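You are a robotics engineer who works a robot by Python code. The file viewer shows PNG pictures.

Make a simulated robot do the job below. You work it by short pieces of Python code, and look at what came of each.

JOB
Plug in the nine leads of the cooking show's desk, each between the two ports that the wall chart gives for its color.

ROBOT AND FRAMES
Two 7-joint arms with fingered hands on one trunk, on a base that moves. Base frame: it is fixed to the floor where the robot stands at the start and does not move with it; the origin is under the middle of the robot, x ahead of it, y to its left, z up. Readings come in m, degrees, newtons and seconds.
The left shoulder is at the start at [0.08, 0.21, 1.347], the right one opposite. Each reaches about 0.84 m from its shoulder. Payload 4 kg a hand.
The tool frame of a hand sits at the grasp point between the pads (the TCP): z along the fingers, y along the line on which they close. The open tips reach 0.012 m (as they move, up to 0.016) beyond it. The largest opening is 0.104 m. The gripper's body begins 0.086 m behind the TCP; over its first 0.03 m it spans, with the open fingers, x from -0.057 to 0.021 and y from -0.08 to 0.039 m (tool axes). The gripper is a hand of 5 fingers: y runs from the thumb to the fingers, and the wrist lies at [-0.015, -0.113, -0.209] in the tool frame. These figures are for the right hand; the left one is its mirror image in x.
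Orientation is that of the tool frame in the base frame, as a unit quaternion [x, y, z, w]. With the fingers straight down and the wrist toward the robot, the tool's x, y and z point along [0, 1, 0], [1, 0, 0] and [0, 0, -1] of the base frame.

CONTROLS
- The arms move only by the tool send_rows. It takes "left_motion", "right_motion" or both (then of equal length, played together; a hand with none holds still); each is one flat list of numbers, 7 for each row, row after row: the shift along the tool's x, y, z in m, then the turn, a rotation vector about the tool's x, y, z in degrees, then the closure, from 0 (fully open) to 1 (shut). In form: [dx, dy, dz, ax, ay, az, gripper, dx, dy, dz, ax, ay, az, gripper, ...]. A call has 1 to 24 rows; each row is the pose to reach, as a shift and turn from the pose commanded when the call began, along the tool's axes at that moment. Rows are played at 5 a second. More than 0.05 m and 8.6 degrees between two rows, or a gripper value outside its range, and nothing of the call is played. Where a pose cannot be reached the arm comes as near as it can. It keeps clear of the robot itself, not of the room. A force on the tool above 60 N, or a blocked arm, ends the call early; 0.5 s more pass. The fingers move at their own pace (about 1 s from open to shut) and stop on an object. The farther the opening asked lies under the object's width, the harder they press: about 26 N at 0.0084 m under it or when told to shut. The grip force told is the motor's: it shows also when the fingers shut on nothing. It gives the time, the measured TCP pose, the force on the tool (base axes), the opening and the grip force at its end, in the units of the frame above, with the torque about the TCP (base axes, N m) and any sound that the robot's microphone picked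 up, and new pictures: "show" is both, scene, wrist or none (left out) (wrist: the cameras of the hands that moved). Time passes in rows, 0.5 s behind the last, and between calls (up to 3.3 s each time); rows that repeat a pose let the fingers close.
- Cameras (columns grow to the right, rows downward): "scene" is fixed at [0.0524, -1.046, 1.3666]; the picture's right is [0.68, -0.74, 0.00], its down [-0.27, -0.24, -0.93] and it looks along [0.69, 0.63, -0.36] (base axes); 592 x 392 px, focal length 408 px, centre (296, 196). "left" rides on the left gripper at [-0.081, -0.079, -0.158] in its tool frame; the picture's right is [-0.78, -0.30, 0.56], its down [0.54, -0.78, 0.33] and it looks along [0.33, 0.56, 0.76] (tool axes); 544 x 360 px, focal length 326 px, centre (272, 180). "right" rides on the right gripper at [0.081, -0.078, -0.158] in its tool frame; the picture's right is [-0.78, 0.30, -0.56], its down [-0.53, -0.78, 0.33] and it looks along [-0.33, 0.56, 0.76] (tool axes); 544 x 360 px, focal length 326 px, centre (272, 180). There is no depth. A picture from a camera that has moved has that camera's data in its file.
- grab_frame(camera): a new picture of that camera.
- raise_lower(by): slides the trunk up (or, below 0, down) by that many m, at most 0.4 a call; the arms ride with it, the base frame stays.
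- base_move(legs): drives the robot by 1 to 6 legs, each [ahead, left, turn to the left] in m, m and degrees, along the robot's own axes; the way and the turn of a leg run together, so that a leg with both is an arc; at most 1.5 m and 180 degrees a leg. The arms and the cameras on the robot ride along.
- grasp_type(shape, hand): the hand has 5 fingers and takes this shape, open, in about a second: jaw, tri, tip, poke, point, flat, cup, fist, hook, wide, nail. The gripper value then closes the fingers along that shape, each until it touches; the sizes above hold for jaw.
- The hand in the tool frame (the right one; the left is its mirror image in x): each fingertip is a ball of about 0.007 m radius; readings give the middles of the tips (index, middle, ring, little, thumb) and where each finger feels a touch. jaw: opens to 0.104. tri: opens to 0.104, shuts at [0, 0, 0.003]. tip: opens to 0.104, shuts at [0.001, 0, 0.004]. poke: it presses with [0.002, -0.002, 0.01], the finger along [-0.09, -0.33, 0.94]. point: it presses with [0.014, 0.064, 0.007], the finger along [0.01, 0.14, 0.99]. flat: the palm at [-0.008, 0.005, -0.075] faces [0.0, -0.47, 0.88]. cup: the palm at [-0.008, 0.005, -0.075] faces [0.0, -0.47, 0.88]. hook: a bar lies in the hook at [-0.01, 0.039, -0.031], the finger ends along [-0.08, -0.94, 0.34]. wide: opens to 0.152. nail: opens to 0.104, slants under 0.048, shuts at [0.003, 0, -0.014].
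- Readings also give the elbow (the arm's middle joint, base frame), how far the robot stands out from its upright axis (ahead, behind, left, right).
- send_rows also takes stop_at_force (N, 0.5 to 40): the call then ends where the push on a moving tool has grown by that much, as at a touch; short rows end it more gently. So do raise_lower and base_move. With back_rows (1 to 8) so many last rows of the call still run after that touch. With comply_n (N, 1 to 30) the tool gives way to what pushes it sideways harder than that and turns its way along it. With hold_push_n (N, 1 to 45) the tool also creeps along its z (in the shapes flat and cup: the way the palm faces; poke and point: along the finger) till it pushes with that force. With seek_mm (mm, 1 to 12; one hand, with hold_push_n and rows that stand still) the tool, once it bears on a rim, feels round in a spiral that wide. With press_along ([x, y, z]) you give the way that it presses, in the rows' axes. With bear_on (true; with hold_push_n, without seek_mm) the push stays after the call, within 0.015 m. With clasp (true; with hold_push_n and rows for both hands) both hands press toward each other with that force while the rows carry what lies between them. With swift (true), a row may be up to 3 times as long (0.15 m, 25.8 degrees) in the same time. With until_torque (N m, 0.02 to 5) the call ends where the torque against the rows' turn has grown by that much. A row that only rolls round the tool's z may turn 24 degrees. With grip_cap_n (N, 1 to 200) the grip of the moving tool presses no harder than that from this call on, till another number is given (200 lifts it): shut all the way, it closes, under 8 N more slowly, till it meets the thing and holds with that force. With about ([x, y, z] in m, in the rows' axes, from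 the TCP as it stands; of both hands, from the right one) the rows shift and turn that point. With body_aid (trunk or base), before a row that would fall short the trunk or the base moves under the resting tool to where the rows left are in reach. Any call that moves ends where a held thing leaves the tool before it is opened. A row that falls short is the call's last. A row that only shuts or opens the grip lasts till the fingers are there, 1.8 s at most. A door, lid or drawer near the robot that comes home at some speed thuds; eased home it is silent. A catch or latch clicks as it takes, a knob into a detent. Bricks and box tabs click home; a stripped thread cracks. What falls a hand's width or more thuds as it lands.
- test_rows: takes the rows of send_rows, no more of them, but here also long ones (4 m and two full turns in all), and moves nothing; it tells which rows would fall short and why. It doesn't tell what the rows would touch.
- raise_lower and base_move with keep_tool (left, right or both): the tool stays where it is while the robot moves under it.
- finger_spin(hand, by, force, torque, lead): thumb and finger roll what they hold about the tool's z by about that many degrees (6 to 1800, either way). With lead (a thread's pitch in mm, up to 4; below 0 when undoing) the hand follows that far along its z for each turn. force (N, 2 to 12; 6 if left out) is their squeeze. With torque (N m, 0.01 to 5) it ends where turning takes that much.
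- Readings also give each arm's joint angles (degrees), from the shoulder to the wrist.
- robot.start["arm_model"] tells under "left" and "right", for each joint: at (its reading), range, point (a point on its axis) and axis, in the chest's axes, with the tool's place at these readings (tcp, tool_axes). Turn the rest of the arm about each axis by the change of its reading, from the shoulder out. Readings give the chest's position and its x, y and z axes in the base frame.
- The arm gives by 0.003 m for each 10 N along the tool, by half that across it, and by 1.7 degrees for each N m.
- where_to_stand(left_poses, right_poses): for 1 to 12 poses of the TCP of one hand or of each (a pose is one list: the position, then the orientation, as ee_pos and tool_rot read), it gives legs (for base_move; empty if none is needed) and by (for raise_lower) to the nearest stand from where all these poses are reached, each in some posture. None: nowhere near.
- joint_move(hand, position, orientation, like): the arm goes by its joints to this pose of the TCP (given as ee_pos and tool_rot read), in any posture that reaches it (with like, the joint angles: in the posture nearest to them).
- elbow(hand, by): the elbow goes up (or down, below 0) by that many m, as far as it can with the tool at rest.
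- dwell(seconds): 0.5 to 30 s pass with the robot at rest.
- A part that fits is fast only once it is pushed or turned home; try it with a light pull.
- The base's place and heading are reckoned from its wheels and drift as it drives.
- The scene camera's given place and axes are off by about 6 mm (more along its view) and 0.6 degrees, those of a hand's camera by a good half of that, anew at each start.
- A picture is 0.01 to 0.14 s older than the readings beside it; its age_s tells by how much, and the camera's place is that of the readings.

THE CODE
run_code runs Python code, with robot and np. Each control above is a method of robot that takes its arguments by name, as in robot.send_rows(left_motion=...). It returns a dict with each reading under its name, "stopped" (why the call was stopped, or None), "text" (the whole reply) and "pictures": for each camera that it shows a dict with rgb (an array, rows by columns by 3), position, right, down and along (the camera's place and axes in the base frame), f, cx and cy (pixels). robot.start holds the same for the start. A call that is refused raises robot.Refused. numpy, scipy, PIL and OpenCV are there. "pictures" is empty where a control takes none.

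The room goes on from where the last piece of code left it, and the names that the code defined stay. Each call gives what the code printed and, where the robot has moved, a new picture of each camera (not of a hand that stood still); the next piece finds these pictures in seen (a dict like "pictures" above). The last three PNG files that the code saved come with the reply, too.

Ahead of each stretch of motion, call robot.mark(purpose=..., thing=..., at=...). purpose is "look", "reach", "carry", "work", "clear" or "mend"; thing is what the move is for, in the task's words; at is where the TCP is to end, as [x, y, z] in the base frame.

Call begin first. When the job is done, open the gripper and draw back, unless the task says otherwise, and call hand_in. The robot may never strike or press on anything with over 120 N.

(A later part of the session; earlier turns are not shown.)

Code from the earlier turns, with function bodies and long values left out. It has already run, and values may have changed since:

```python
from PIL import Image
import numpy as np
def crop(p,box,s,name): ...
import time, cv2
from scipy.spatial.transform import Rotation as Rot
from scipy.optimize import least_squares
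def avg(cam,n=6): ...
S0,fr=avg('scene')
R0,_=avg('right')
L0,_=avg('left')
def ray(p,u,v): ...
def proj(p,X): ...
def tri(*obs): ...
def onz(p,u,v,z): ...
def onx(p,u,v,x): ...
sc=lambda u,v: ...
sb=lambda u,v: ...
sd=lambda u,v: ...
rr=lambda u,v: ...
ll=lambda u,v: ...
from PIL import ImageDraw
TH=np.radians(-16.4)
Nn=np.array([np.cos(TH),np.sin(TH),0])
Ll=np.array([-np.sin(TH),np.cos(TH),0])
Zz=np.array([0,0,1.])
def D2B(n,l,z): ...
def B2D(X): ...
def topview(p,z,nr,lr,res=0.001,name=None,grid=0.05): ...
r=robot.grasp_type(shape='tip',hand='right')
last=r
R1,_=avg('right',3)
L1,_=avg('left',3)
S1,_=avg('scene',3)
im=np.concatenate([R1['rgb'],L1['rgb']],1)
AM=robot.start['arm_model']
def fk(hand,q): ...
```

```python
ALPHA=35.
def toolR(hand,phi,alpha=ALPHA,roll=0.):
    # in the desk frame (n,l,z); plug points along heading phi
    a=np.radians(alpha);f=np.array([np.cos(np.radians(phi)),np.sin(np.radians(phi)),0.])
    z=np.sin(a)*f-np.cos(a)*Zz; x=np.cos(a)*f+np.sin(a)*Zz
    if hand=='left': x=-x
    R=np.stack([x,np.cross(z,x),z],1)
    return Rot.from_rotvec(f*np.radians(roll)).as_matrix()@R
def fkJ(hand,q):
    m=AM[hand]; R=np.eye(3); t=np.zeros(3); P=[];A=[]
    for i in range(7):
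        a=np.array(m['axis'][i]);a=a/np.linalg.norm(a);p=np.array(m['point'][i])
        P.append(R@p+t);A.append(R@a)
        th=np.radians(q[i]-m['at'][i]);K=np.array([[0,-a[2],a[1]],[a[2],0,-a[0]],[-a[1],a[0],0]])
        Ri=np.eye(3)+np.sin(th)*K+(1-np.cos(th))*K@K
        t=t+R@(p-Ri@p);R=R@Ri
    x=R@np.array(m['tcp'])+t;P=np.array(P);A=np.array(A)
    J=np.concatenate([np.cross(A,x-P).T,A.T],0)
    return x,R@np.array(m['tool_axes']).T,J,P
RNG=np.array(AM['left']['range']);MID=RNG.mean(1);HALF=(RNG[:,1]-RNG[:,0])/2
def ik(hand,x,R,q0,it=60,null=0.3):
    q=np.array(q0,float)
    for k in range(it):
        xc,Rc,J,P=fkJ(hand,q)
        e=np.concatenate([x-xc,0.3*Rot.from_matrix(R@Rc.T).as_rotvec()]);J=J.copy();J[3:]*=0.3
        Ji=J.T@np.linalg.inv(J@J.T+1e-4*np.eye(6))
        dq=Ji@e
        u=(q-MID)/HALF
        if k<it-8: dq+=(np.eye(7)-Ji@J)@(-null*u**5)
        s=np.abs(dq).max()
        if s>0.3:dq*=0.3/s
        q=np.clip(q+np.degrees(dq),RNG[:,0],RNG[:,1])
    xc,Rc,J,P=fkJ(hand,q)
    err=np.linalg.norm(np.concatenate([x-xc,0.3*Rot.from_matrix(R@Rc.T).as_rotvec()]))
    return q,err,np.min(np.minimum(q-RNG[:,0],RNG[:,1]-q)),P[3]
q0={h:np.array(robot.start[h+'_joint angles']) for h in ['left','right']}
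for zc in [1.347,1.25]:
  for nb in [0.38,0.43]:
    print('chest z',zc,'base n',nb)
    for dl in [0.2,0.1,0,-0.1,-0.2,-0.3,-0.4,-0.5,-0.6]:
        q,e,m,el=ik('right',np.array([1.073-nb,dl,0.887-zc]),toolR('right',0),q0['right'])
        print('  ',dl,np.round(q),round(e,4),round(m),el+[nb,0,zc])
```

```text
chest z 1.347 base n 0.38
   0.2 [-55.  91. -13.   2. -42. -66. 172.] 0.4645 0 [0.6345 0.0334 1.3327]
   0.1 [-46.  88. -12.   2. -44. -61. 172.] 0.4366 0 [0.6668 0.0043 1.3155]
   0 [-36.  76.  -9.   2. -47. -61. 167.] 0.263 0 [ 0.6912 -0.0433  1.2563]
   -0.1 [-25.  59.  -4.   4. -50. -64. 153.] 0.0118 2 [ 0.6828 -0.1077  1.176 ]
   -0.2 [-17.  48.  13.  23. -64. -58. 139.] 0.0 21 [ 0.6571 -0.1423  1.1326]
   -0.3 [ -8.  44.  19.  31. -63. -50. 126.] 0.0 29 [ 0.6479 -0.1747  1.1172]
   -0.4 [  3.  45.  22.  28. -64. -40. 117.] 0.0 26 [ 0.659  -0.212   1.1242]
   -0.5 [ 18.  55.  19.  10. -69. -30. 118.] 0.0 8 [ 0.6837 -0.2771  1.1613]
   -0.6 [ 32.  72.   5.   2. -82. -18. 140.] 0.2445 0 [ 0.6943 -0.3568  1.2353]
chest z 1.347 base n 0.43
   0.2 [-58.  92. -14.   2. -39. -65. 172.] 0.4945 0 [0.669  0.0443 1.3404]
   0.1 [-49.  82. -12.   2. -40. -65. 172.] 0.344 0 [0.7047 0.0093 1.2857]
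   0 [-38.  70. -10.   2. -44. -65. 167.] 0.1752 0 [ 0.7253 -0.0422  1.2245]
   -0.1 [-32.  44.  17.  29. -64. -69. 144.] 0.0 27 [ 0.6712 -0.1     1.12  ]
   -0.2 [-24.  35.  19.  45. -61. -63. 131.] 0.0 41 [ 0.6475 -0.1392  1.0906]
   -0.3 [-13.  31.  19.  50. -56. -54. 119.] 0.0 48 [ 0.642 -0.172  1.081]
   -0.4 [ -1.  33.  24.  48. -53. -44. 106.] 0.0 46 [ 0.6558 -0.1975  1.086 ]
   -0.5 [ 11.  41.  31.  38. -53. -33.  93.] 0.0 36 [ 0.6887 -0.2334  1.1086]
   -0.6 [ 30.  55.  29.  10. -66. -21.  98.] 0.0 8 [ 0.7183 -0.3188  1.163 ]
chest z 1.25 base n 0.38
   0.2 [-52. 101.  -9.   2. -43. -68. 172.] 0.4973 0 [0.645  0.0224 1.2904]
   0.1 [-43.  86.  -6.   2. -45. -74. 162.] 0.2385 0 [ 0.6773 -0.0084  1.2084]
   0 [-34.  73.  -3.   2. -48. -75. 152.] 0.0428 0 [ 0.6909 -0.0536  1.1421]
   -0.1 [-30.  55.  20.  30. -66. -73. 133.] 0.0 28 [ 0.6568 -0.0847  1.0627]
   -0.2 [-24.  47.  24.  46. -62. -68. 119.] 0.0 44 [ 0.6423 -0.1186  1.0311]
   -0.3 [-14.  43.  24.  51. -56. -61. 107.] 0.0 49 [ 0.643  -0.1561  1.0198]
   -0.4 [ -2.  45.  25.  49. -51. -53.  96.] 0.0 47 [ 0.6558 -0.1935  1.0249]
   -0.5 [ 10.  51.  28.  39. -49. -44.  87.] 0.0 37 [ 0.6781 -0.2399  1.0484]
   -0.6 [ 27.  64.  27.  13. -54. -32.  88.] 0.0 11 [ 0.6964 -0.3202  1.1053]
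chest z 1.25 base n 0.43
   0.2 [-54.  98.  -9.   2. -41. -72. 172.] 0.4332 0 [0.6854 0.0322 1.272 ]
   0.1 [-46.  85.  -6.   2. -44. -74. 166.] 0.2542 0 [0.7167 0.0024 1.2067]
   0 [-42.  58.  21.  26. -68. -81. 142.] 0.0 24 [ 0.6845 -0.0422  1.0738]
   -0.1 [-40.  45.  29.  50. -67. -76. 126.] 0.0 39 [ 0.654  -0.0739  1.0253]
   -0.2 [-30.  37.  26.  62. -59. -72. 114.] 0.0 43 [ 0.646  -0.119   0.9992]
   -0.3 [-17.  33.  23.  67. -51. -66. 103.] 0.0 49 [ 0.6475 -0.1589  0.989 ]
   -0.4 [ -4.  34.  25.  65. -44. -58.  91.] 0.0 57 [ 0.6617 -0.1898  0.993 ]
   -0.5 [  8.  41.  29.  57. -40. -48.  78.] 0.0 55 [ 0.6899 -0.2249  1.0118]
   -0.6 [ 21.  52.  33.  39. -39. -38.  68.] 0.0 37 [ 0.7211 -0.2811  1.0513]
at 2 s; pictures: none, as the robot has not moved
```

```python
print('legs',B2D(onz(L0,408,238,0)),B2D(onz(L0,388,244,0)),B2D(onz(S0,207,389,0)))
def basepose(r=None):
    r=r or last; x,y,h=r['robot x, y, heading']; d=B2D([x,y,0]); return d[0],d[1],h-np.degrees(TH)
def leg_to(n,l,h=0.):
    x,y,h0=last['robot x, y, heading']; T=D2B(n,l,0); th=np.radians(h+np.degrees(TH)-h0)
    c,s=np.cos(np.radians(h0)),np.sin(np.radians(h0))
    d=np.array([c*(T[0]-x)+s*(T[1]-y),-s*(T[0]-x)+c*(T[1]-y)])
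    if abs(th)>1e-4:
        M=np.array([[np.sin(th),-(1-np.cos(th))],[1-np.cos(th),np.sin(th)]])/th; d=np.linalg.solve(M,d)
    return [float(d[0]),float(d[1]),float(np.degrees(th))]
lg=leg_to(0.33,0.0);print(lg)
robot.mark(purpose="reach",thing="the white lead's plug",at=D2B(0.66,-0.275,1.10).tolist())
last=robot.base_move(legs=[lg]); print(last['text']); print(basepose())
```

```text
legs [ 0.7005  0.3022 -0.    ] [0.6934 0.3772 0.    ] [0.6991 0.316  0.    ]
[0.3309558266089378, -0.044891204312623056, -16.099999999999998]
t: 4.8
left_ee_pos: [0.7978, -0.1721, 1.1005]
left_tool_rot: [0.796, 0.605, 0.0, -0.001]
left_wrist_force: [0.0, -0.6, -0.2]
left_moment: [0.0, 0.01, -0.01]
left_opening: 0.1043
left_grip_force: 0.2
left_shape: tip
left_fingertips: [[-0.0002, 0.0584, 0.0024], [0.0094, -0.0046, -0.047], [0.025, -0.0074, -0.0556], [0.0364, -0.0081, -0.0627], [0.0007, -0.0607, 0.002]]
left_joint angles: [-27.0, 30.1, 0.2, 106.8, -16.3, -102.5, 18.4]
left_elbow: [0.5496, 0.0019, 1.0767]
right_ee_pos: [0.5602, -0.4428, 1.1038]
right_tool_rot: [0.796, 0.605, 0.0, -0.001]
right_wrist_force: [-0.4, 0.5, 1.1]
right_moment: [0.01, 0.01, -0.02]
right_opening: 0.1038
right_grip_force: 0.1
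right_shape: tip
right_fingertips: [[-0.0005, 0.0579, 0.0018], [-0.0087, -0.0036, -0.0476], [-0.0254, -0.0075, -0.0548], [-0.0364, -0.0088, -0.0621], [-0.0002, -0.0597, 0.0025]]
right_joint angles: [15.5, 7.2, 16.4, 141.9, 18.7, -115.4, -19.3]
right_elbow: [0.3581, -0.3181, 1.0451]
trunk travel left (down, up): [-0.722, 0.118]
robot x, y, heading: [0.3209, -0.0887, -15.6]
stands out: [0.552, 0.27, 0.296, 0.339]
chest position: [0.32, -0.0906, 1.3482]
chest axes: [[0.9633, -0.2684, -0.0022], [0.2684, 0.9633, 0.0007], [0.0019, -0.0012, 1.0]]
(np.float64(0.3328875416518676), np.float64(0.005512223959175945), np.float64(0.7999999999999989))
at 5 s; pictures: scene, right, left
```

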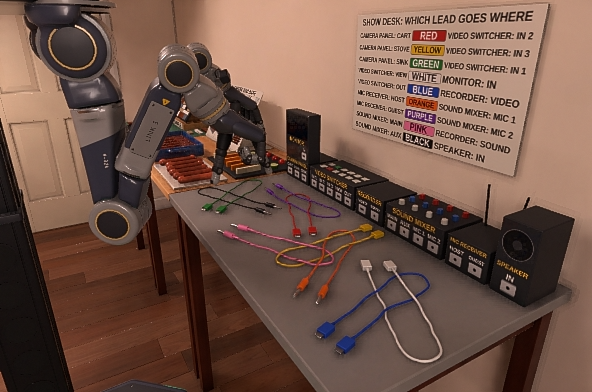

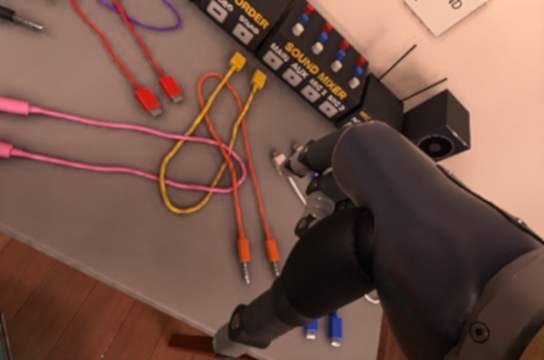

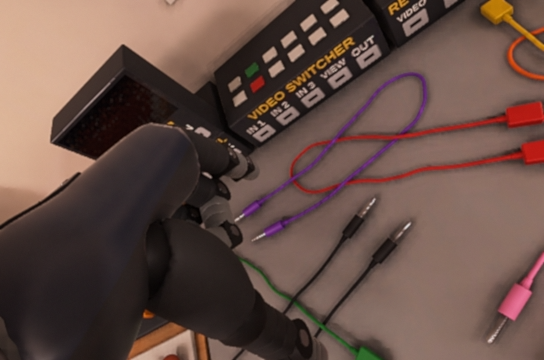

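```python
R2,_=avg('right',5); L2,_=avg('left',5); S2,_=avg('scene',4)
crop(R2,(0,0,400,300),3.8,'a.png'); crop(L2,(200,0,544,360),3.6,'b.png'); crop(S2,(0,150,260,392),4,'c.png')
for z in [0.15,0.2,0.25,0.3]:
    print(z,B2D(onz(S2,130,379,z)),B2D(onz(S2,168,388,z)),B2D(onz(S2,105,390,z)),B2D(onz(R2,2,315,z)),B2D(onz(R2,11,358,z)))
```

```text
0.15 [0.4244 0.371  0.15  ] [0.5374 0.2524 0.15  ] [0.335  0.3639 0.15  ] [ 0.5718 -0.116   0.15  ] [ 0.4976 -0.1922  0.15  ]
0.2 [0.4212 0.3152 0.2   ] [0.5295 0.2014 0.2   ] [0.3354 0.3083 0.2   ] [ 0.5723 -0.1193  0.2   ] [ 0.5014 -0.192   0.2   ]
0.25 [0.4179 0.2593 0.25  ] [0.5217 0.1504 0.25  ] [0.3358 0.2527 0.25  ] [ 0.5728 -0.1226  0.25  ] [ 0.5052 -0.1918  0.25  ]
0.3 [0.4147 0.2034 0.3   ] [0.5138 0.0994 0.3   ] [0.3363 0.1971 0.3   ] [ 0.5733 -0.1258  0.3   ] [ 0.5091 -0.1917  0.3   ]
at 5 s; pictures: a.png, b.png, c.png
```

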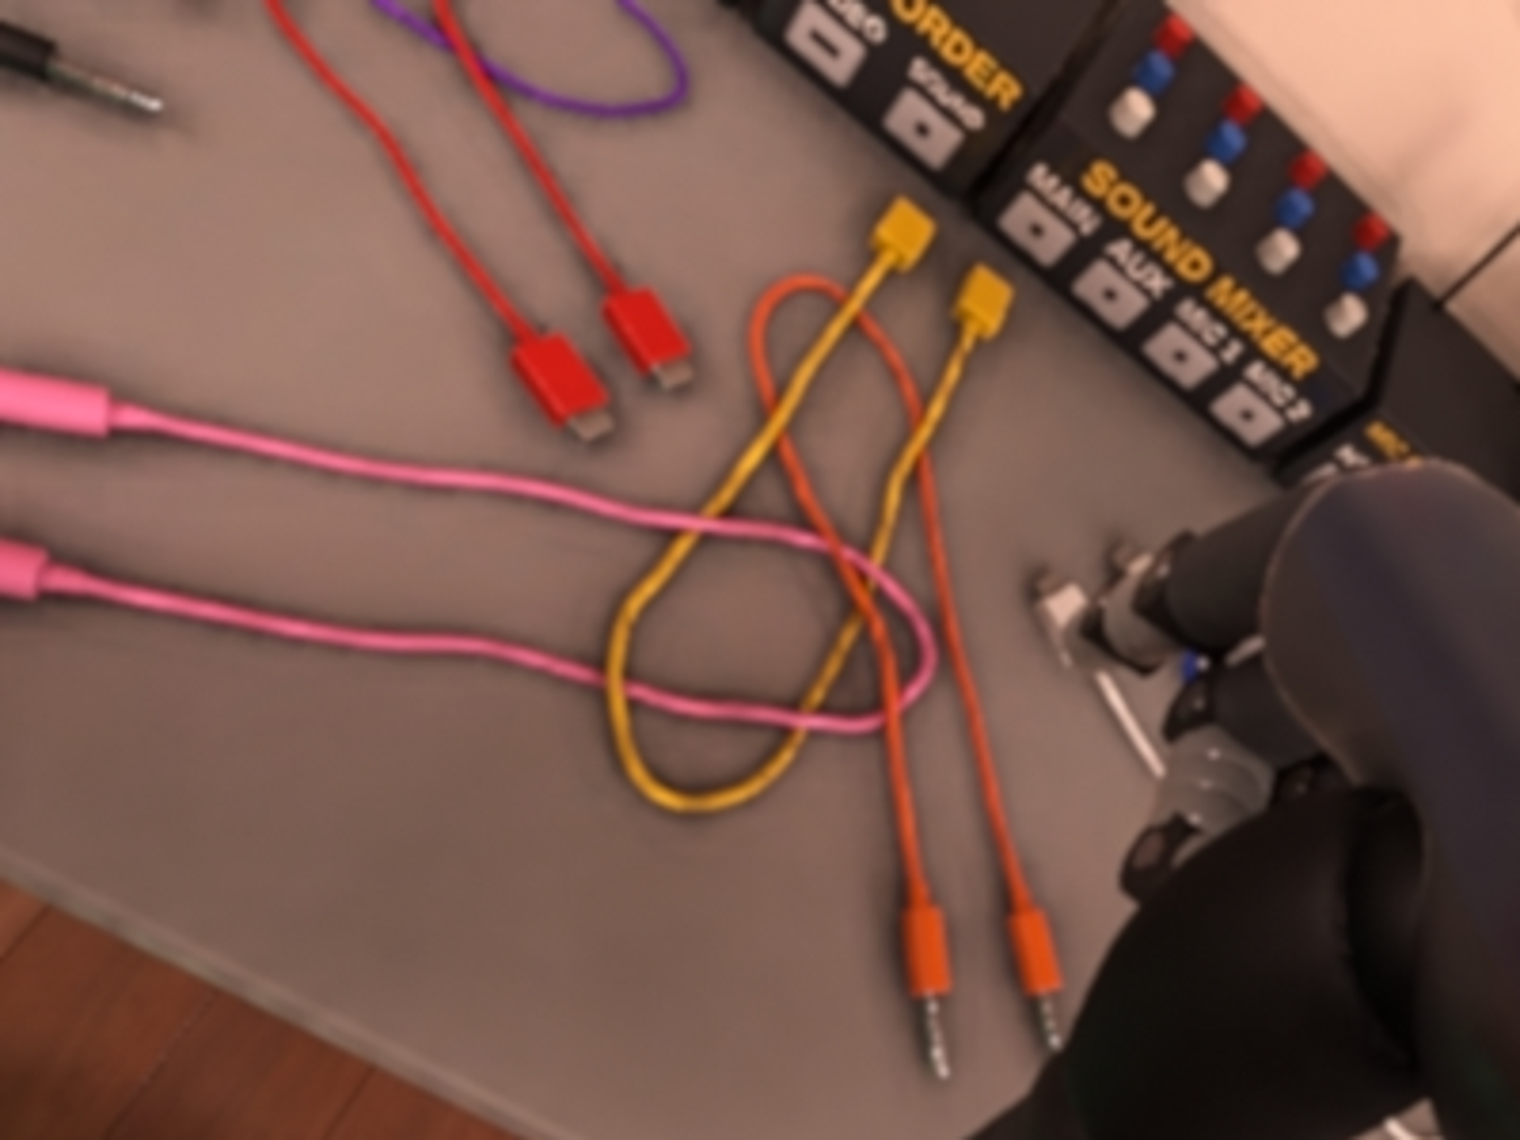

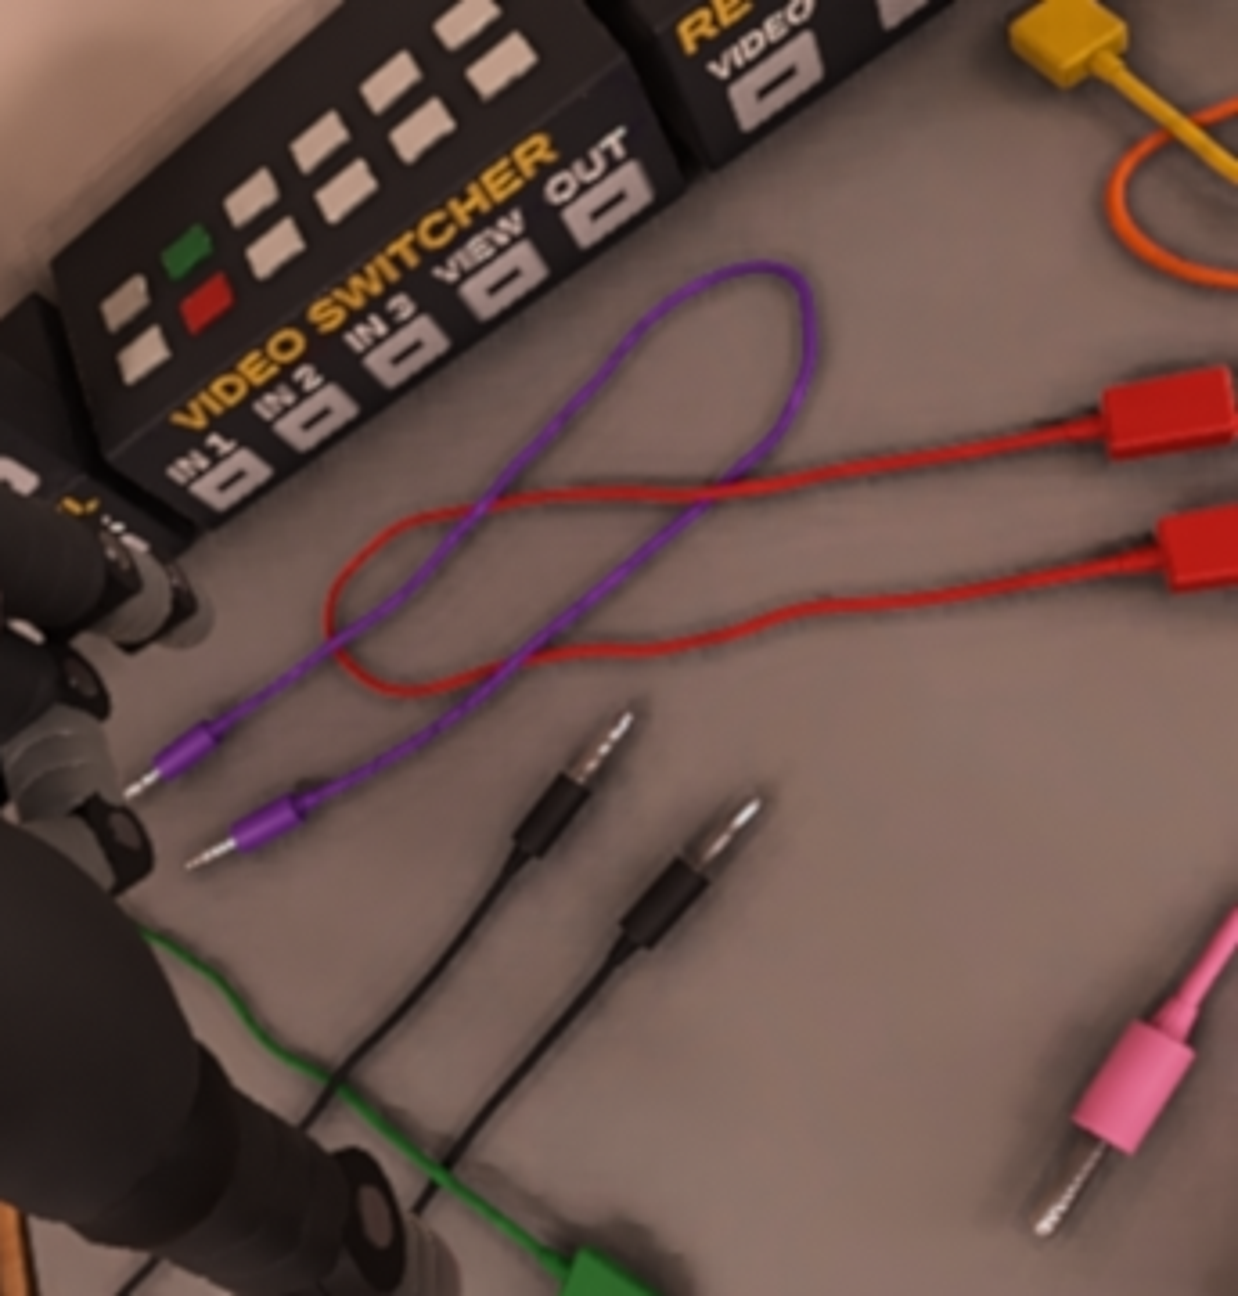

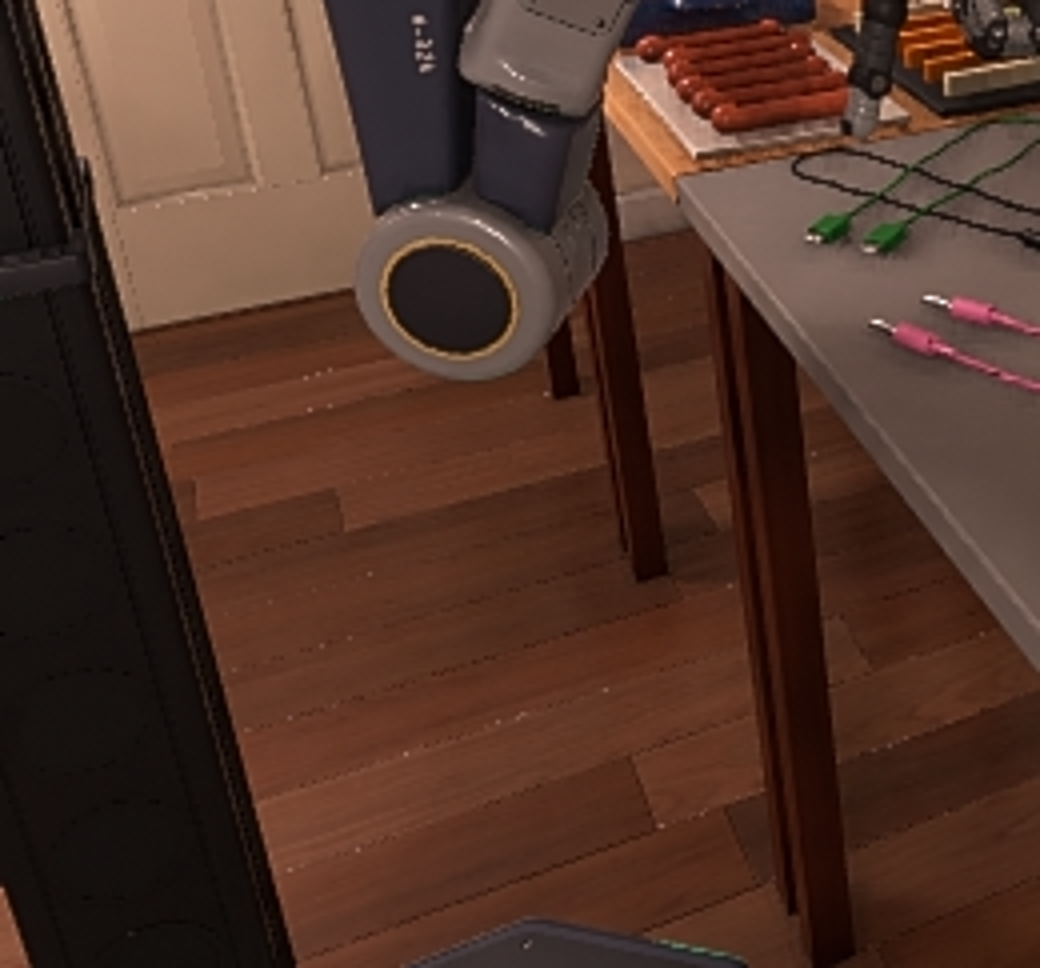

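```python
def frontview(p,n,lr,zr,res=0.0006,grid=0.05):
    zs=np.arange(zr[1],zr[0],-res); ls=np.arange(lr[1],lr[0],-res)
    LL,ZZ=np.meshgrid(ls,zs)
    X=n*Nn+LL[...,None]*Ll+ZZ[...,None]*Zz
    uv=proj(p,X).astype(np.float32)-0.5
    im=Image.fromarray(cv2.remap(p['rgb'],uv[...,0],uv[...,1],cv2.INTER_CUBIC)); d=ImageDraw.Draw(im,'RGBA')
    if grid:
        for z in np.arange(np.ceil(zr[0]/grid)*grid,zr[1],grid):
            y=(zr[1]-z)/res; d.line([(0,y),(im.width,y)],fill=(0,255,255,50)); d.text((2,y),'%.2f'%z,fill=(255,255,0,255))
        for l in np.arange(np.ceil(lr[0]/grid)*grid,lr[1],grid):
            x=(lr[1]-l)/res; d.line([(x,0),(x,im.height)],fill=(0,255,255,50)); d.text((x,2),'%.2f'%l,fill=(255,255,0,255))
    return im
def vstack(ims,name):
    W=max(i.width for i in ims);H=sum(i.height for i in ims);o=Image.new('RGB',(W,H));y=0
    for i in ims:o.paste(i,(0,y));y+=i.height
    o.save(name)
def hstack(ims,name=None):
    W=sum(i.width for i in ims);H=max(i.height for i in ims);o=Image.new('RGB',(W,H));x=0
    for i in ims:o.paste(i,(x,0));x+=i.width
    if name:o.save(name)
    return o
vstack([frontview(S0,1.085,(-0.68,0.36),(0.85,1.02),0.00065)]+[frontview(p,1.085,(-0.68,0.36),(0.85,0.95),0.00065) for p in [R0,R2,L2]],'a.png')
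```

```text
at 5 s; pictures: a.png
```

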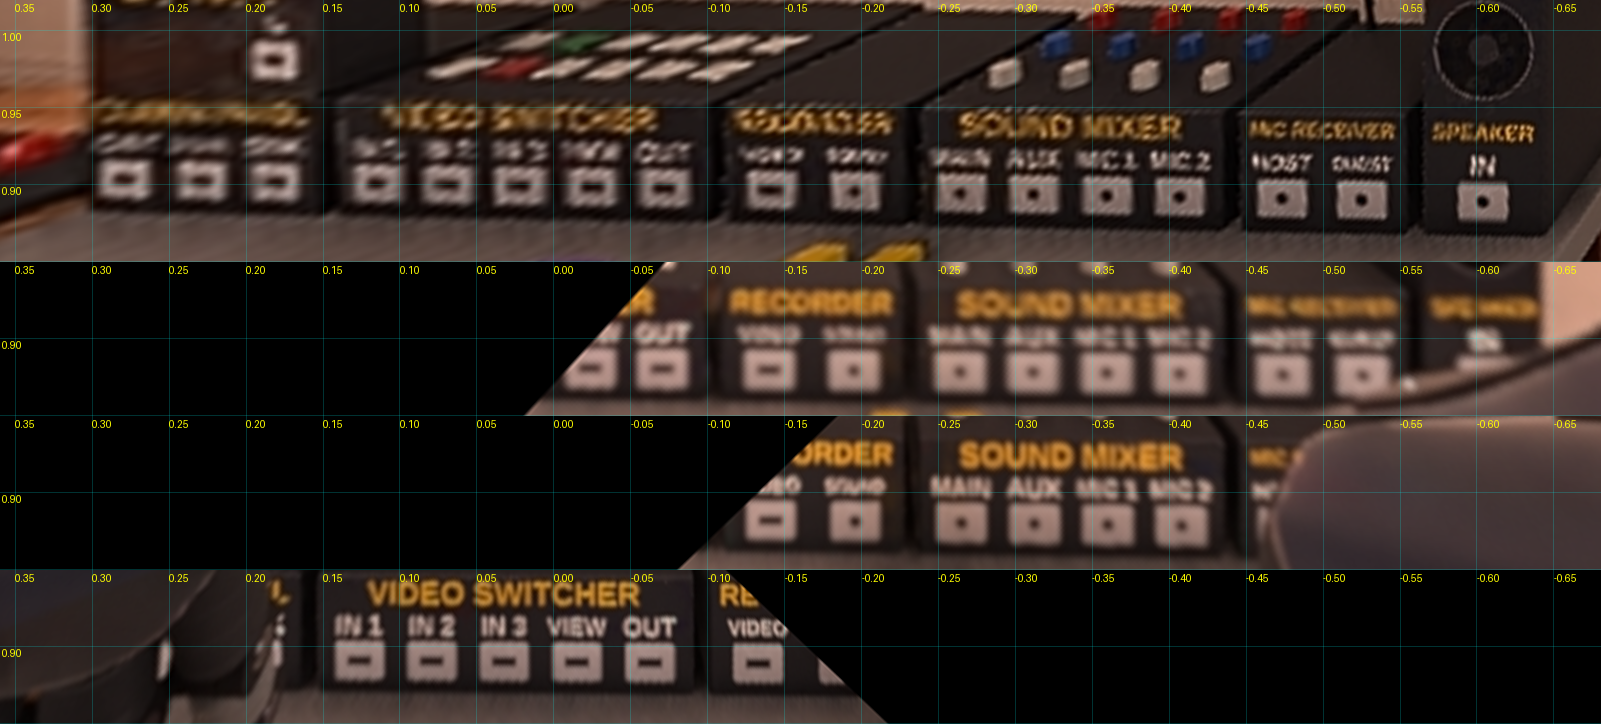

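```python
N0=1.085
PORT={'CART':[N0,0.288,0.885],'STOVE':[N0,0.238,0.885],'SINK':[N0,0.189,0.885],'MON':[N0,0.189,0.963],'IN1':[N0,0.122,0.885],'IN2':[N0,0.075,0.885],'IN3':[N0,0.027,0.885],'VIEW':[N0,-0.020,0.885],'OUT':[N0,-0.068,0.885],'VIDEO':[N0,-0.138,0.885],'SOUND':[N0,-0.193,0.885],'MAIN':[N0,-0.262,0.885],'AUX':[N0,-0.310,0.885],'MIC1':[N0,-0.357,0.885],'MIC2':[N0,-0.405,0.885],'HOST':[N0,-0.472,0.885],'GUEST':[N0,-0.524,0.885],'SPK':[N0,-0.603,0.885]}
PORT={k:np.array(v) for k,v in PORT.items()}
PN=list(PORT); KIND={k:('h' if i<10 else 'j') for i,k in enumerate(PN)}
RD=np.stack([Nn,Ll,Zz],0)   # base->desk
CAL={'scene':np.zeros(6),'left':np.zeros(6),'right':np.zeros(6)}
STAND={0:np.zeros(3),1:np.zeros(3)}; SC={0:np.array([0,0,0.]),1:np.array([0.33,0,0])}
def Rz(a): c,s=np.cos(a),np.sin(a); return np.array([[c,-s,0],[s,c,0],[0,0,1.]])
def o2d(X,R,st,S=None):
    s=(S or STAND)[st]; Q=Rz(s[2]); c=SC[st]
    return Q@(RD@np.asarray(X)-c)+c+[s[0],s[1],0], (None if R is None else Q@RD@R)
def d2o(X,R,st):
    s=STAND[st]; Q=Rz(s[2]); c=SC[st]
    return RD.T@(Q.T@(np.asarray(X)-c-[s[0],s[1],0])+c), (None if R is None else RD.T@Q.T@R)
def camD(p,cal=None,S=None):
    # corrected camera in the desk frame
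    R=np.stack([p['right'],p['down'],p['along']],1); U,_,Vt=np.linalg.svd(R);R=U@Vt; d=(cal or CAL)[p['cam']]
    X=np.array(p['position'])+R@d[:3]; R=R@Rot.from_rotvec(d[3:]).as_matrix()
    X,R=o2d(X,R,0 if p['cam']=='scene' else p['st'],S)
    return dict(position=X,right=R[:,0],down=R[:,1],along=R[:,2],f=p['f'],cx=p['cx'],cy=p['cy'],rgb=p['rgb'])
for p,c,s in [(S0,'scene',0),(R0,'right',0),(L0,'left',0),(R1,'right',0),(L1,'left',0),(S1,'scene',0),(R2,'right',1),(L2,'left',1),(S2,'scene',1)]: p['cam']=c;p['st']=s
PD=dict(pw=0.032,ph=0.026,sw=0.015,sh=0.005,jr=0.0036)
def rays(c,U,V):
    return c['along']+c['right']*((U-c['cx'])/c['f'])[...,None]+c['down']*((V-c['cy'])/c['f'])[...,None]
def fitport(c,X,kind,free=False,excl=None,dbg=False):
    cs=np.array([X+[0,a*0.024,b*0.021] for a in(-1,1) for b in(-1,1)]); uv=proj(c,cs)
    H,W=c['rgb'].shape[:2]; u0,v0=np.floor(uv.min(0)-3).astype(int);u1,v1=np.ceil(uv.max(0)+3).astype(int)
    ss=3
    U,V=np.meshgrid(u0+(np.arange((u1-u0)*ss)+.5)/ss,v0+(np.arange((v1-v0)*ss)+.5)/ss)
    d=rays(c,U,V);t=(X[0]-c['position'][0])/d[...,0];Y=c['position'][1]+t*d[...,1]-X[1];Z=c['position'][2]+t*d[...,2]-X[2]
    gy=np.hypot(*np.gradient(Y));gz=np.hypot(*np.gradient(Z))
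    dn=lambda a:cv2.resize(a,(u1-u0,v1-v0),interpolation=cv2.INTER_AREA)
    Yp,Zp=dn(Y),dn(Z);uu,vv=np.meshgrid(np.arange(u0,u1),np.arange(v0,v1))
    ok=(uu>=0)&(uu<W)&(vv>=0)&(vv<H)
    I=c['rgb'][np.clip(vv,0,H-1),np.clip(uu,0,W-1)].astype(float).mean(-1)
    if excl is not None: ok&=~excl[np.clip(vv,0,H-1),np.clip(uu,0,W-1)]
    st=lambda s,g:np.clip(0.5+s/(1.5*g),0,1)
    def basis(x):
        y=Y-x[0]*1e-3;z=Z-x[1]*1e-3
        pw,ph,sw,sh=(x[3:7]*1e-3 if free else (PD['pw'],PD['ph'],PD['sw'] if kind=='h' else 2*PD['jr'],PD['sh']))
        pl=st(pw/2-abs(y),gy)*st(ph/2-abs(z),gz)
        ho=st(sw/2-abs(y),gy)*st(sh/2-abs(z),gz) if kind=='h' else st(sw/2-np.hypot(y,z),(gy+gz)/2)
        return [dn(cv2.GaussianBlur(a,(0,0),max(abs(x[2]),.2)*ss)) for a in (pl,ho)]
    def res(x,m):
        b=basis(x);A=np.stack([np.ones(m.sum()),b[0][m],b[1][m]],1);k=np.linalg.lstsq(A,I[m],rcond=None)[0]
        res.k=k;return A@k-I[m]
    x=np.array([0,0,.8]+([PD['pw']*1e3,PD['ph']*1e3,PD['sw']*1e3 if kind=='h' else 2e3*PD['jr'],PD['sh']*1e3] if free else []))
    for it in range(2):
        m=ok&(abs(Yp-x[0]*1e-3)<0.021)&(Zp-x[1]*1e-3<0.0145)&(Zp-x[1]*1e-3>-0.017)
        if m.sum()<30: return None
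        x=least_squares(res,x,args=(m,),diff_step=None,x_scale=1,loss='soft_l1',f_scale=8,max_nfev=25).x
    rms=np.sqrt(np.mean(res(x,m)**2))
    Xn=X+[0,x[0]*1e-3,x[1]*1e-3]
    return dict(uv=proj(c,Xn),x=x,rms=rms/max(res.k[1],1),k=res.k,X=Xn)
OBS=[]
for p,names,off in [(S0,PN,lambda k:[0,-0.009*(PORT[k][1]+0.3)/0.6*(PORT[k][1]>-0.3),0.003+0.015*(PORT[k][1]+0.6)/0.9]),(R0,['OUT','VIDEO','SOUND','MAIN','AUX','MIC1','MIC2','HOST','GUEST'],lambda k:[0,-0.002,-0.006]),(R2,['SOUND','MAIN','AUX','MIC1','MIC2','VIDEO'],lambda k:[0,-0.003,-0.005]),(L2,['IN1','IN2','IN3','VIEW','OUT','VIDEO'],lambda k:[0,0.005,0.005])]:
    c=camD(p)
    for k in names:
        f=fitport(c,PORT[k]+off(k),KIND[k],free=(p is L2 or p is R2))
        print(p['cam'],k,f['X'],np.round(f['x'],2),round(f['rms'],3),np.round(f['k']))
        OBS.append((p,k,f['uv']))
```

```text
scene CART [1.085  0.279  0.9036] [-0.22  0.8   0.17] 0.101 [   9.  134. -145.]
scene STOVE [1.085  0.229  0.9029] [-0.9   0.93  0.24] 0.103 [   7.  132. -140.]
scene SINK [1.085  0.1811 0.902 ] [-0.59  0.86  0.3 ] 0.095 [  -2.  143. -153.]
scene MON [1.085 0.182 0.981] [ 0.36  1.88 -0.36] 0.098 [  -4.  166. -176.]
scene IN1 [1.085  0.1151 0.9012] [-0.6   1.2   0.33] 0.105 [   1.  133. -137.]
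scene IN2 [1.085  0.069  0.9004] [-0.36  1.19  0.33] 0.104 [   4.  125. -148.]
scene IN3 [1.085  0.0226 0.8995] [0.52 1.01 0.16] 0.114 [  12.  114. -131.]
scene VIEW [ 1.085  -0.0246  0.8989] [-0.38  1.19  0.16] 0.114 [   8.  114. -127.]
scene OUT [ 1.085  -0.0717  0.8979] [-0.23  1.02  0.26] 0.109 [  10.  112. -125.]
scene VIDEO [ 1.085  -0.1412  0.8968] [-0.81  1.07  0.26] 0.118 [   8.  114. -130.]
scene SOUND [ 1.085  -0.1956  0.8962] [-1.01  1.44  0.01] 0.116 [   9.  110. -108.]
scene MAIN [ 1.085  -0.2647  0.8951] [-2.09  1.43  0.07] 0.122 [  11.  105. -104.]
scene AUX [ 1.085  -0.3116  0.8942] [-1.65  1.4   0.13] 0.117 [  12.  106. -111.]
scene MIC1 [ 1.085  -0.3594  0.8933] [-2.43  1.21  0.26] 0.114 [  12.  104. -114.]
scene MIC2 [ 1.085  -0.4067  0.8923] [-1.68  1.09  0.22] 0.117 [  11.  102. -116.]
scene HOST [ 1.085  -0.4732  0.8914] [-1.17  1.3   0.03] 0.118 [  12.  102. -111.]
scene GUEST [ 1.085  -0.5249  0.8905] [-0.95  1.27  0.04] 0.121 [  13.  103. -116.]
scene SPK [ 1.085  -0.6037  0.8892] [-0.67  1.26  0.28] 0.13 [  16.  100. -118.]
right OUT [ 1.085  -0.0702  0.8813] [-0.2   2.32  1.03] 0.052 [  31.  137. -149.]
right VIDEO [ 1.085  -0.1398  0.8807] [0.22 1.65 1.01] 0.052 [  31.  134. -139.]
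right SOUND [ 1.085  -0.1947  0.8803] [0.3  1.35 0.96] 0.059 [  33.  127. -121.]
right MAIN [ 1.085  -0.2639  0.8798] [0.11 0.76 0.99] 0.063 [  34.  124. -124.]
right AUX [ 1.085  -0.3112  0.8793] [0.8  0.26 1.1 ] 0.046 [  32.  132. -144.]
right MIC1 [ 1.085  -0.359   0.8786] [-0.02 -0.36  0.98] 0.047 [  36.  124. -131.]
right MIC2 [ 1.085  -0.4066  0.8783] [ 0.43 -0.73  0.97] 0.055 [  37.  125. -128.]
right HOST [ 1.085  -0.4735  0.8775] [ 0.55 -1.46  0.91] 0.066 [  42.  118. -129.]
right GUEST [ 1.085  -0.5257  0.8768] [ 0.28 -2.22  1.03] 0.079 [  50.  120. -150.]
right SOUND [ 1.085  -0.1956  0.8825] [ 0.42  2.48  0.99 32.56 25.46  6.7   5.  ] 0.06 [  26.  114. -121.]
right MAIN [ 1.085  -0.2647  0.8815] [ 0.31  1.51  0.97 33.17 26.    7.23  5.  ] 0.062 [  22.  109. -102.]
right AUX [ 1.085  -0.3123  0.8809] [ 0.69  0.89  1.02 33.6  26.4   7.01  5.  ] 0.06 [  21.  114. -111.]
right MIC1 [ 1.085  -0.3599  0.8803] [ 0.14  0.28  1.   33.72 26.32  6.77  5.  ] 0.059 [  23.  114. -122.]
right MIC2 [ 1.085  -0.4076  0.8797] [ 0.39 -0.32  1.06 34.13 26.55  7.05  5.  ] 0.056 [  20.  121. -123.]
right VIDEO [ 1.085  -0.1408  0.8829] [ 0.23  2.89 -1.06 32.26 25.34 14.89  3.  ] 0.047 [  26.  129. -202.]
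left IN1 [1.085  0.1264 0.8919] [-0.57  1.9   0.68 31.95 25.48 15.07  4.65] 0.065 [  23.  113. -120.]
left IN2 [1.085  0.0795 0.8915] [-0.47  1.51  0.75 32.2  25.44 14.95  4.09] 0.066 [  22.  111. -135.]
left IN3 [1.085  0.0325 0.8911] [ 0.53  1.1   0.7  31.96 25.32 15.25  4.53] 0.067 [  23.  109. -120.]
left VIEW [ 1.085  -0.0148  0.8907] [ 0.17  0.73  0.74 32.04 25.37 15.16  4.01] 0.069 [  23.  115. -141.]
left OUT [ 1.085  -0.0622  0.8903] [ 0.84  0.35  0.7  32.31 25.32 15.3   4.38] 0.07 [  25.  114. -130.]
left VIDEO [ 1.085  -0.1325  0.8898] [ 0.48 -0.22  0.64 32.62 25.47 15.48  4.74] 0.065 [  22.  109. -115.]
at 5 s; pictures: none, as the robot has not moved
```

```python
r2=lambda u,v:(R2,u/3.8,v/3.8); l2=lambda u,v:(L2,200+u/3.6,v/3.6)
PTS={ # name:(class,obs)
'pink1':('j',[sc(425,805),rr(343,198),ll(1095,100),l2(1040,1232)]),
'pink2':('j',[sc(345,843),rr(306,259),ll(1225,190)]),
'blk1':('j',[sc(728,710),rr(490,55),l2(632,715)]),
'blk2':('j',[sc(668,742),rr(472,108),l2(757,801),r2(163,106)]),
'org1':('j',[sb(120,982),r2(941,1077)]),
'org2':('j',[sb(235,1020),r2(1054,1050)]),
'greenA':('h',[sc(285,700),ll(560,380)]),'greenB':('h',[sc(370,715),ll(665,252)]),
'red1':('h',[sc(820,852),rr(633,303),r2(560,380)]),'red2':('h',[sc(916,843),rr(678,290),r2(648,329),l2(1168,413)]),
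'yel1':('h',[sb(480,637),rr(813,281),r2(902,234),l2(1068,38)]),'yel2':('h',[sb(540,673),rr(853,333),r2(983,301)]),
'gbtn':(None,[sb(339,336),l2(187,251)]),'rbtn':(None,[sb(299,345),l2(207,303)]),
}
ZT=0.865
def runBA(verbose=True):
    global ZP
    sts=sorted(STAND);pn=list(PTS)
    X0=[tri(*[(camD(p),u,v) for p,u,v in PTS[k][1]])[0] for k in pn]
    x0=np.concatenate([CAL['scene'],CAL['left'],CAL['right']]+[STAND[s] for s in sts]+[PORT[k] for k in PN]+X0+[[PORT['VIEW'][2],0.872,0.872]])
    imgs={}
    for p,k,uv in OBS: imgs.setdefault(id(p),[p,[],[],[]]);e=imgs[id(p)];e[1].append(PN.index(k));e[2].append(uv);e[3].append(0.15)
    for j,k in enumerate(pn):
        for p,u,v in PTS[k][1]: imgs.setdefault(id(p),[p,[],[],[]]);e=imgs[id(p)];e[1].append(len(PN)+j);e[2].append([u,v]);e[3].append(0.7)
    IM=list(imgs.values()); nI=len(IM)
    x0=np.concatenate([x0,np.zeros(6*nI)])
    def unpack(x):
        cal={'scene':x[:6],'left':x[6:12],'right':x[12:18]};i=18
        S={s:x[i+3*j:i+3*j+3] for j,s in enumerate(sts)};i+=3*len(sts)
        Xs=x[i:i+3*(len(PN)+len(pn))].reshape(-1,3);i+=Xs.size
        return cal,S,Xs,x[i:i+3],x[i+3:].reshape(-1,6)
    def res(x,split=False):
        cal,S,Xs,zz,nz=unpack(x);r=[];ri=[]
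        for (p,ix,uv,sg),e in zip(IM,nz):
            cc=dict(cal)
            if p['cam']!='scene': cc[p['cam']]=cal[p['cam']]+e
            d=proj(camD(p,cc,S),Xs[ix])-np.array(uv);ri.append(d);r.append((d/np.array(sg)[:,None]).ravel())
        r.append((nz/np.array([3e-4]*3+[0.0015]*3)).ravel())
        r.append(cal['scene']/np.array([.006,.006,.012,.0105,.0105,.0105]))
        for h in['left','right']: r.append(cal[h]/np.array([.0035,.0035,.006,.006,.006,.006]))
        for a,b in zip(sts[:-1],sts[1:]): r.append((S[b]-S[a])/np.array([.006,.006,.008]))
        r.append(S[0]/np.array([.05,.05,.03]))
        P=Xs[:len(PN)];r.append((P[:,0]-N0)/0.0003);r.append([(P[PN.index('VIEW'),1]+0.02)/1e-4])
        r.append((np.delete(P[:,2],3)-zz[0])/0.0002)
        for j,k in enumerate(pn):
            c=PTS[k][0]
            if c: r.append([(Xs[len(PN)+j,2]-zz[1 if c=='j' else 2])/0.001])
        return ri if split else np.concatenate(r)
    s=least_squares(res,x0,loss='soft_l1',f_scale=2,x_scale=1e-3,max_nfev=30)
    cal,S,Xs,zz,nz=unpack(s.x)
    for k in cal:CAL[k]=cal[k].copy()
    for k in S:STAND[k]=S[k].copy()
    for j,k in enumerate(PN):PORT[k]=Xs[j].copy()
    ZP=zz[0]
    sd_=np.sqrt(np.diag(np.linalg.inv(s.jac.T@s.jac)));cs,Ss,Xsd,zs,_=unpack(sd_)
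    if verbose:
        for k in cal:print(k,np.round(cal[k][:3]*1e3,1),np.round(np.degrees(cal[k][3:]),2),'sd',np.round(cs[k][:3]*1e3,1),np.round(np.degrees(cs[k][3:]),2))
        for k in S:print('stand',k,np.round(S[k][:2]*1e3,1),round(np.degrees(S[k][2]),2),'sd',np.round(Ss[k][:2]*1e3,1))
        print('z port,jack,hdmi',zz,zs)
        print({k:np.round(PORT[k],4).tolist() for k in PN})
        print('rms',[(e[0]['cam'][0],round(float(np.sqrt((d**2).mean())),2)) for e,d in zip(IM,res(s.x,True))])
    return {k:Xs[len(PN)+j] for j,k in enumerate(pn)}
t0=time.time();pp=runBA();print(pp,time.time()-t0)
```

```text
scene [ 1.6 -0.8 10. ] [-0.49  0.13  0.08] sd [5.  4.1 8.6] [0.14 0.24 0.18]
left [ 1.5 -0.1  3.5] [ 0.02 -0.02  0.25] sd [3.1 2.8 4.1] [0.27 0.25 0.22]
right [ -0.4   0.2 -10.1] [ 0.15 -0.01 -0.12] sd [2.8 2.7 4. ] [0.2  0.17 0.18]
stand 0 [-10.  -20.3] 0.96 sd [7.8 4.9]
stand 1 [ -5.3 -14.7] 0.78 sd [5.5 4.6]
z port,jack,hdmi [0.8834 0.8661 0.8663] [0.005  0.0049 0.005 ]
{'CART': [1.085, 0.2923, 0.8834], 'STOVE': [1.085, 0.2407, 0.8834], 'SINK': [1.085, 0.1911, 0.8834], 'MON': [1.085, 0.1922, 0.9631], 'IN1': [1.085, 0.1233, 0.8834], 'IN2': [1.085, 0.0756, 0.8835], 'IN3': [1.085, 0.0279, 0.8834], 'VIEW': [1.085, -0.02, 0.8834], 'OUT': [1.085, -0.0678, 0.8834], 'VIDEO': [1.0851, -0.1386, 0.8834], 'SOUND': [1.0851, -0.1944, 0.8835], 'MAIN': [1.0851, -0.2645, 0.8835], 'AUX': [1.085, -0.3124, 0.8835], 'MIC1': [1.085, -0.3605, 0.8834], 'MIC2': [1.085, -0.4083, 0.8834], 'HOST': [1.085, -0.4752, 0.8834], 'GUEST': [1.0849, -0.5273, 0.8834], 'SPK': [1.085, -0.6061, 0.8834]}
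rms [('s', 0.21), ('r', 0.25), ('r', 0.17), ('l', 0.11), ('l', 0.14)]
{'pink1': array([ 0.7238, -0.0069,  0.8664]), 'pink2': array([ 0.6785, -0.0231,  0.866 ]), 'blk1': array([0.9006, 0.021 , 0.8664]), 'blk2': array([ 0.8548, -0.0004,  0.8664]), 'org1': array([ 0.7076, -0.3893,  0.866 ]), 'org2': array([ 0.738 , -0.4304,  0.8652]), 'greenA': array([0.7094, 0.1479, 0.8665]), 'greenB': array([0.74  , 0.1077, 0.8664]), 'red1': array([ 0.8584, -0.1435,  0.8664]), 'red2': array([ 0.9019, -0.1558,  0.8665]), 'yel1': array([ 1.0384, -0.2143,  0.8664]), 'yel2': array([ 1.0401, -0.262 ,  0.8659]), 'gbtn': array([1.153 , 0.0807, 0.9427]), 'rbtn': array([1.1203, 0.0818, 0.9408])} 2.9023005962371826
at 5 s; pictures: none, as the robot has not moved
```

```python
from scipy.spatial.transform import Slerp
CUR=1
def poseD(hand,r=None,st=None):
    r=r or last
    return o2d(r[hand+'_ee_pos'],Rot.from_quat(r[hand+'_tool_rot']).as_matrix(),CUR if st is None else st)
def baseD():
    x,y,h=last['robot x, y, heading'];X,R=o2d([x,y,0],Rz(np.radians(h)),CUR);return np.array([X[0],X[1],np.degrees(np.arctan2(R[1,0],R[0,0]))])
def reach(hand,X,R,b,zc,qs=None):
    Q=Rz(np.radians(b[2] if len(b)>2 else 0));x=Q.T@(np.array(X)-[b[0],b[1],zc]);Rr=Q.T@R
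    q,e,m,el=ik(hand,x,Rr,q0[hand] if qs is None else qs,it=40)
    return q,e,m,Q@el+[b[0],b[1],zc]
for zc in [1.347,1.28]:
  b=(0.46,0.02)
  print(zc)
  for nm,h,X,phi in [('white','right',(0.96,-0.40,0.868),67),('VIEW','right',(1.07,-0.02,0.885),0),('purple','right',(1.0,0.2,0.868),85),('MIC2','right',(1.07,-0.408,0.885),0),('GUEST','right',(1.07,-0.527,0.885),0),('pink','right',(0.74,-0.05,0.868),112),('pink2','right',(0.69,-0.06,0.868),112),('blue','right',(0.70,-0.52,0.868),188),('orange','right',(0.74,-0.36,0.868),212),('red','left',(0.9,-0.155,0.868),-115),('green','left',(0.71,0.15,0.868),-148),('black','left',(0.86,0.04,0.868),-72),('CART','left',(1.07,0.29,0.885),0),('IN3','left',(1.07,0.028,0.885),0),('park','left',(0.80,0.36,1.08),-120),('park','left',(0.85,0.36,1.08),-90)]:
    q,e,m,el=reach(h,X,toolR(h,phi),b,zc);print('  ',nm,np.round(q),round(e,3),round(m),el)
```

```text
1.347
   white [ 31.  23.  26.  58.  40. -67. -34.] 0.0 48 [ 0.6293 -0.235   1.0647]
   VIEW [-36.  45.   4.  27. -54. -76. 151.] 0.0 21 [ 0.6966 -0.0704  1.1216]
   purple [-29.  31. -19.  47.  -7. -29.  72.] 0.0 45 [ 0.6621 -0.1279  1.0807]
   MIC2 [  4.  27.  19.  56. -45. -44. 101.] 0.0 54 [ 0.6562 -0.1915  1.0711]
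   GUEST [ 16.  38.  32.  41. -43. -30.  80.] 0.0 39 [ 0.7073 -0.2281  1.1023]
   pink [  0. -26.   5. 101.  53. -62. -35.] 0.0 40 [ 0.3901 -0.1865  1.0853]
   pink2 [  3. -35.   7. 105.  57. -62. -43.] 0.0 31 [ 0.3493 -0.1766  1.1132]
   blue [  51.   66.  -16.    2.   10. -101. -140.] 0.129 0 [ 0.6998 -0.4016  1.2095]
   orange [  59.   44.  -80.   49.   61. -115. -114.] 0.003 0 [ 0.6289 -0.3767  1.1307]
   red [-34.  20.  -1.  61.  33. -40.   4.] 0.0 59 [0.6072 0.1837 1.0585]
   green [-33. -12.  44.  90.  55. -97. -58.] 0.0 18 [0.4678 0.2597 1.0561]
   black [-28. -15.  -2.  95. -15. -32.  68.] 0.0 51 [0.4506 0.2773 1.0631]
   CART [-24.  26.  27.  59. -58. -58. 120.] 0.0 52 [0.6377 0.1758 1.069 ]
   IN3 [-40.  53.  16.  13. -66. -74. 157.] 0.0 11 [0.708  0.0784 1.1519]
   park [  93.   44.  -61.   91.   91. -104.  -26.] 0.0 11 [0.5111 0.43   1.1236]
   park [  65.   22.  -15.  102.   59. -108.  -11.] 0.0 7 [0.5728 0.3172 1.0613]
1.28
   white [ 32.  23.  23.  71.  38. -75. -24.] 0.0 40 [ 0.6276 -0.2362  0.9973]
   VIEW [-41.  43.  14.  44. -58. -83. 139.] 0.0 32 [ 0.6796 -0.0609  1.0485]
   purple [-28.  30. -18.  61.  -4. -42.  66.] 0.0 59 [ 0.6599 -0.1308  1.012 ]
   MIC2 [  2.  27.  19.  68. -39. -54.  91.] 0.0 61 [ 0.6597 -0.1879  1.0056]
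   GUEST [ 15.  38.  30.  55. -34. -42.  71.] 0.0 53 [ 0.7058 -0.2226  1.0334]
   pink [ -3. -27.   8. 115.  50. -69. -24.] 0.0 32 [ 0.3845 -0.1949  1.0216]
   pink2 [  1. -38.   8. 119.  54. -68. -32.] 0.0 28 [ 0.3376 -0.1835  1.0558]
   blue [  64.   59.  -61.   22.   53. -115. -130.] 0.034 0 [ 0.6309 -0.4244  1.1179]
   orange [  62.   66. -110.   63.   99. -106. -104.] 0.0 9 [ 0.6501 -0.4436  1.1662]
   red [-35.  20.   1.  73.  27. -51.  13.] 0.0 64 [0.6071 0.1814 0.9918]
   green [ -41.  -13.   52.  102.   59. -104.  -47.] 0.0 11 [0.4674 0.2717 0.9906]
   black [-31. -15.   1. 108. -11. -45.  65.] 0.0 39 [0.4531 0.2809 0.9959]
   CART [-26.  27.  28.  71. -53. -66. 109.] 0.0 49 [0.6403 0.1705 1.0041]
   IN3 [-47.  50.  27.  35. -70. -80. 142.] 0.0 30 [0.6792 0.0663 1.0721]
   park [  94.   57.  -63.   94.  105. -101.  -17.] 0.0 13 [0.5045 0.4756 1.1089]
   park [  82.   36.  -38.  106.   75. -103.    5.] 0.0 12 [0.5481 0.3961 1.0292]
at 5 s; pictures: none, as the robot has not moved
```

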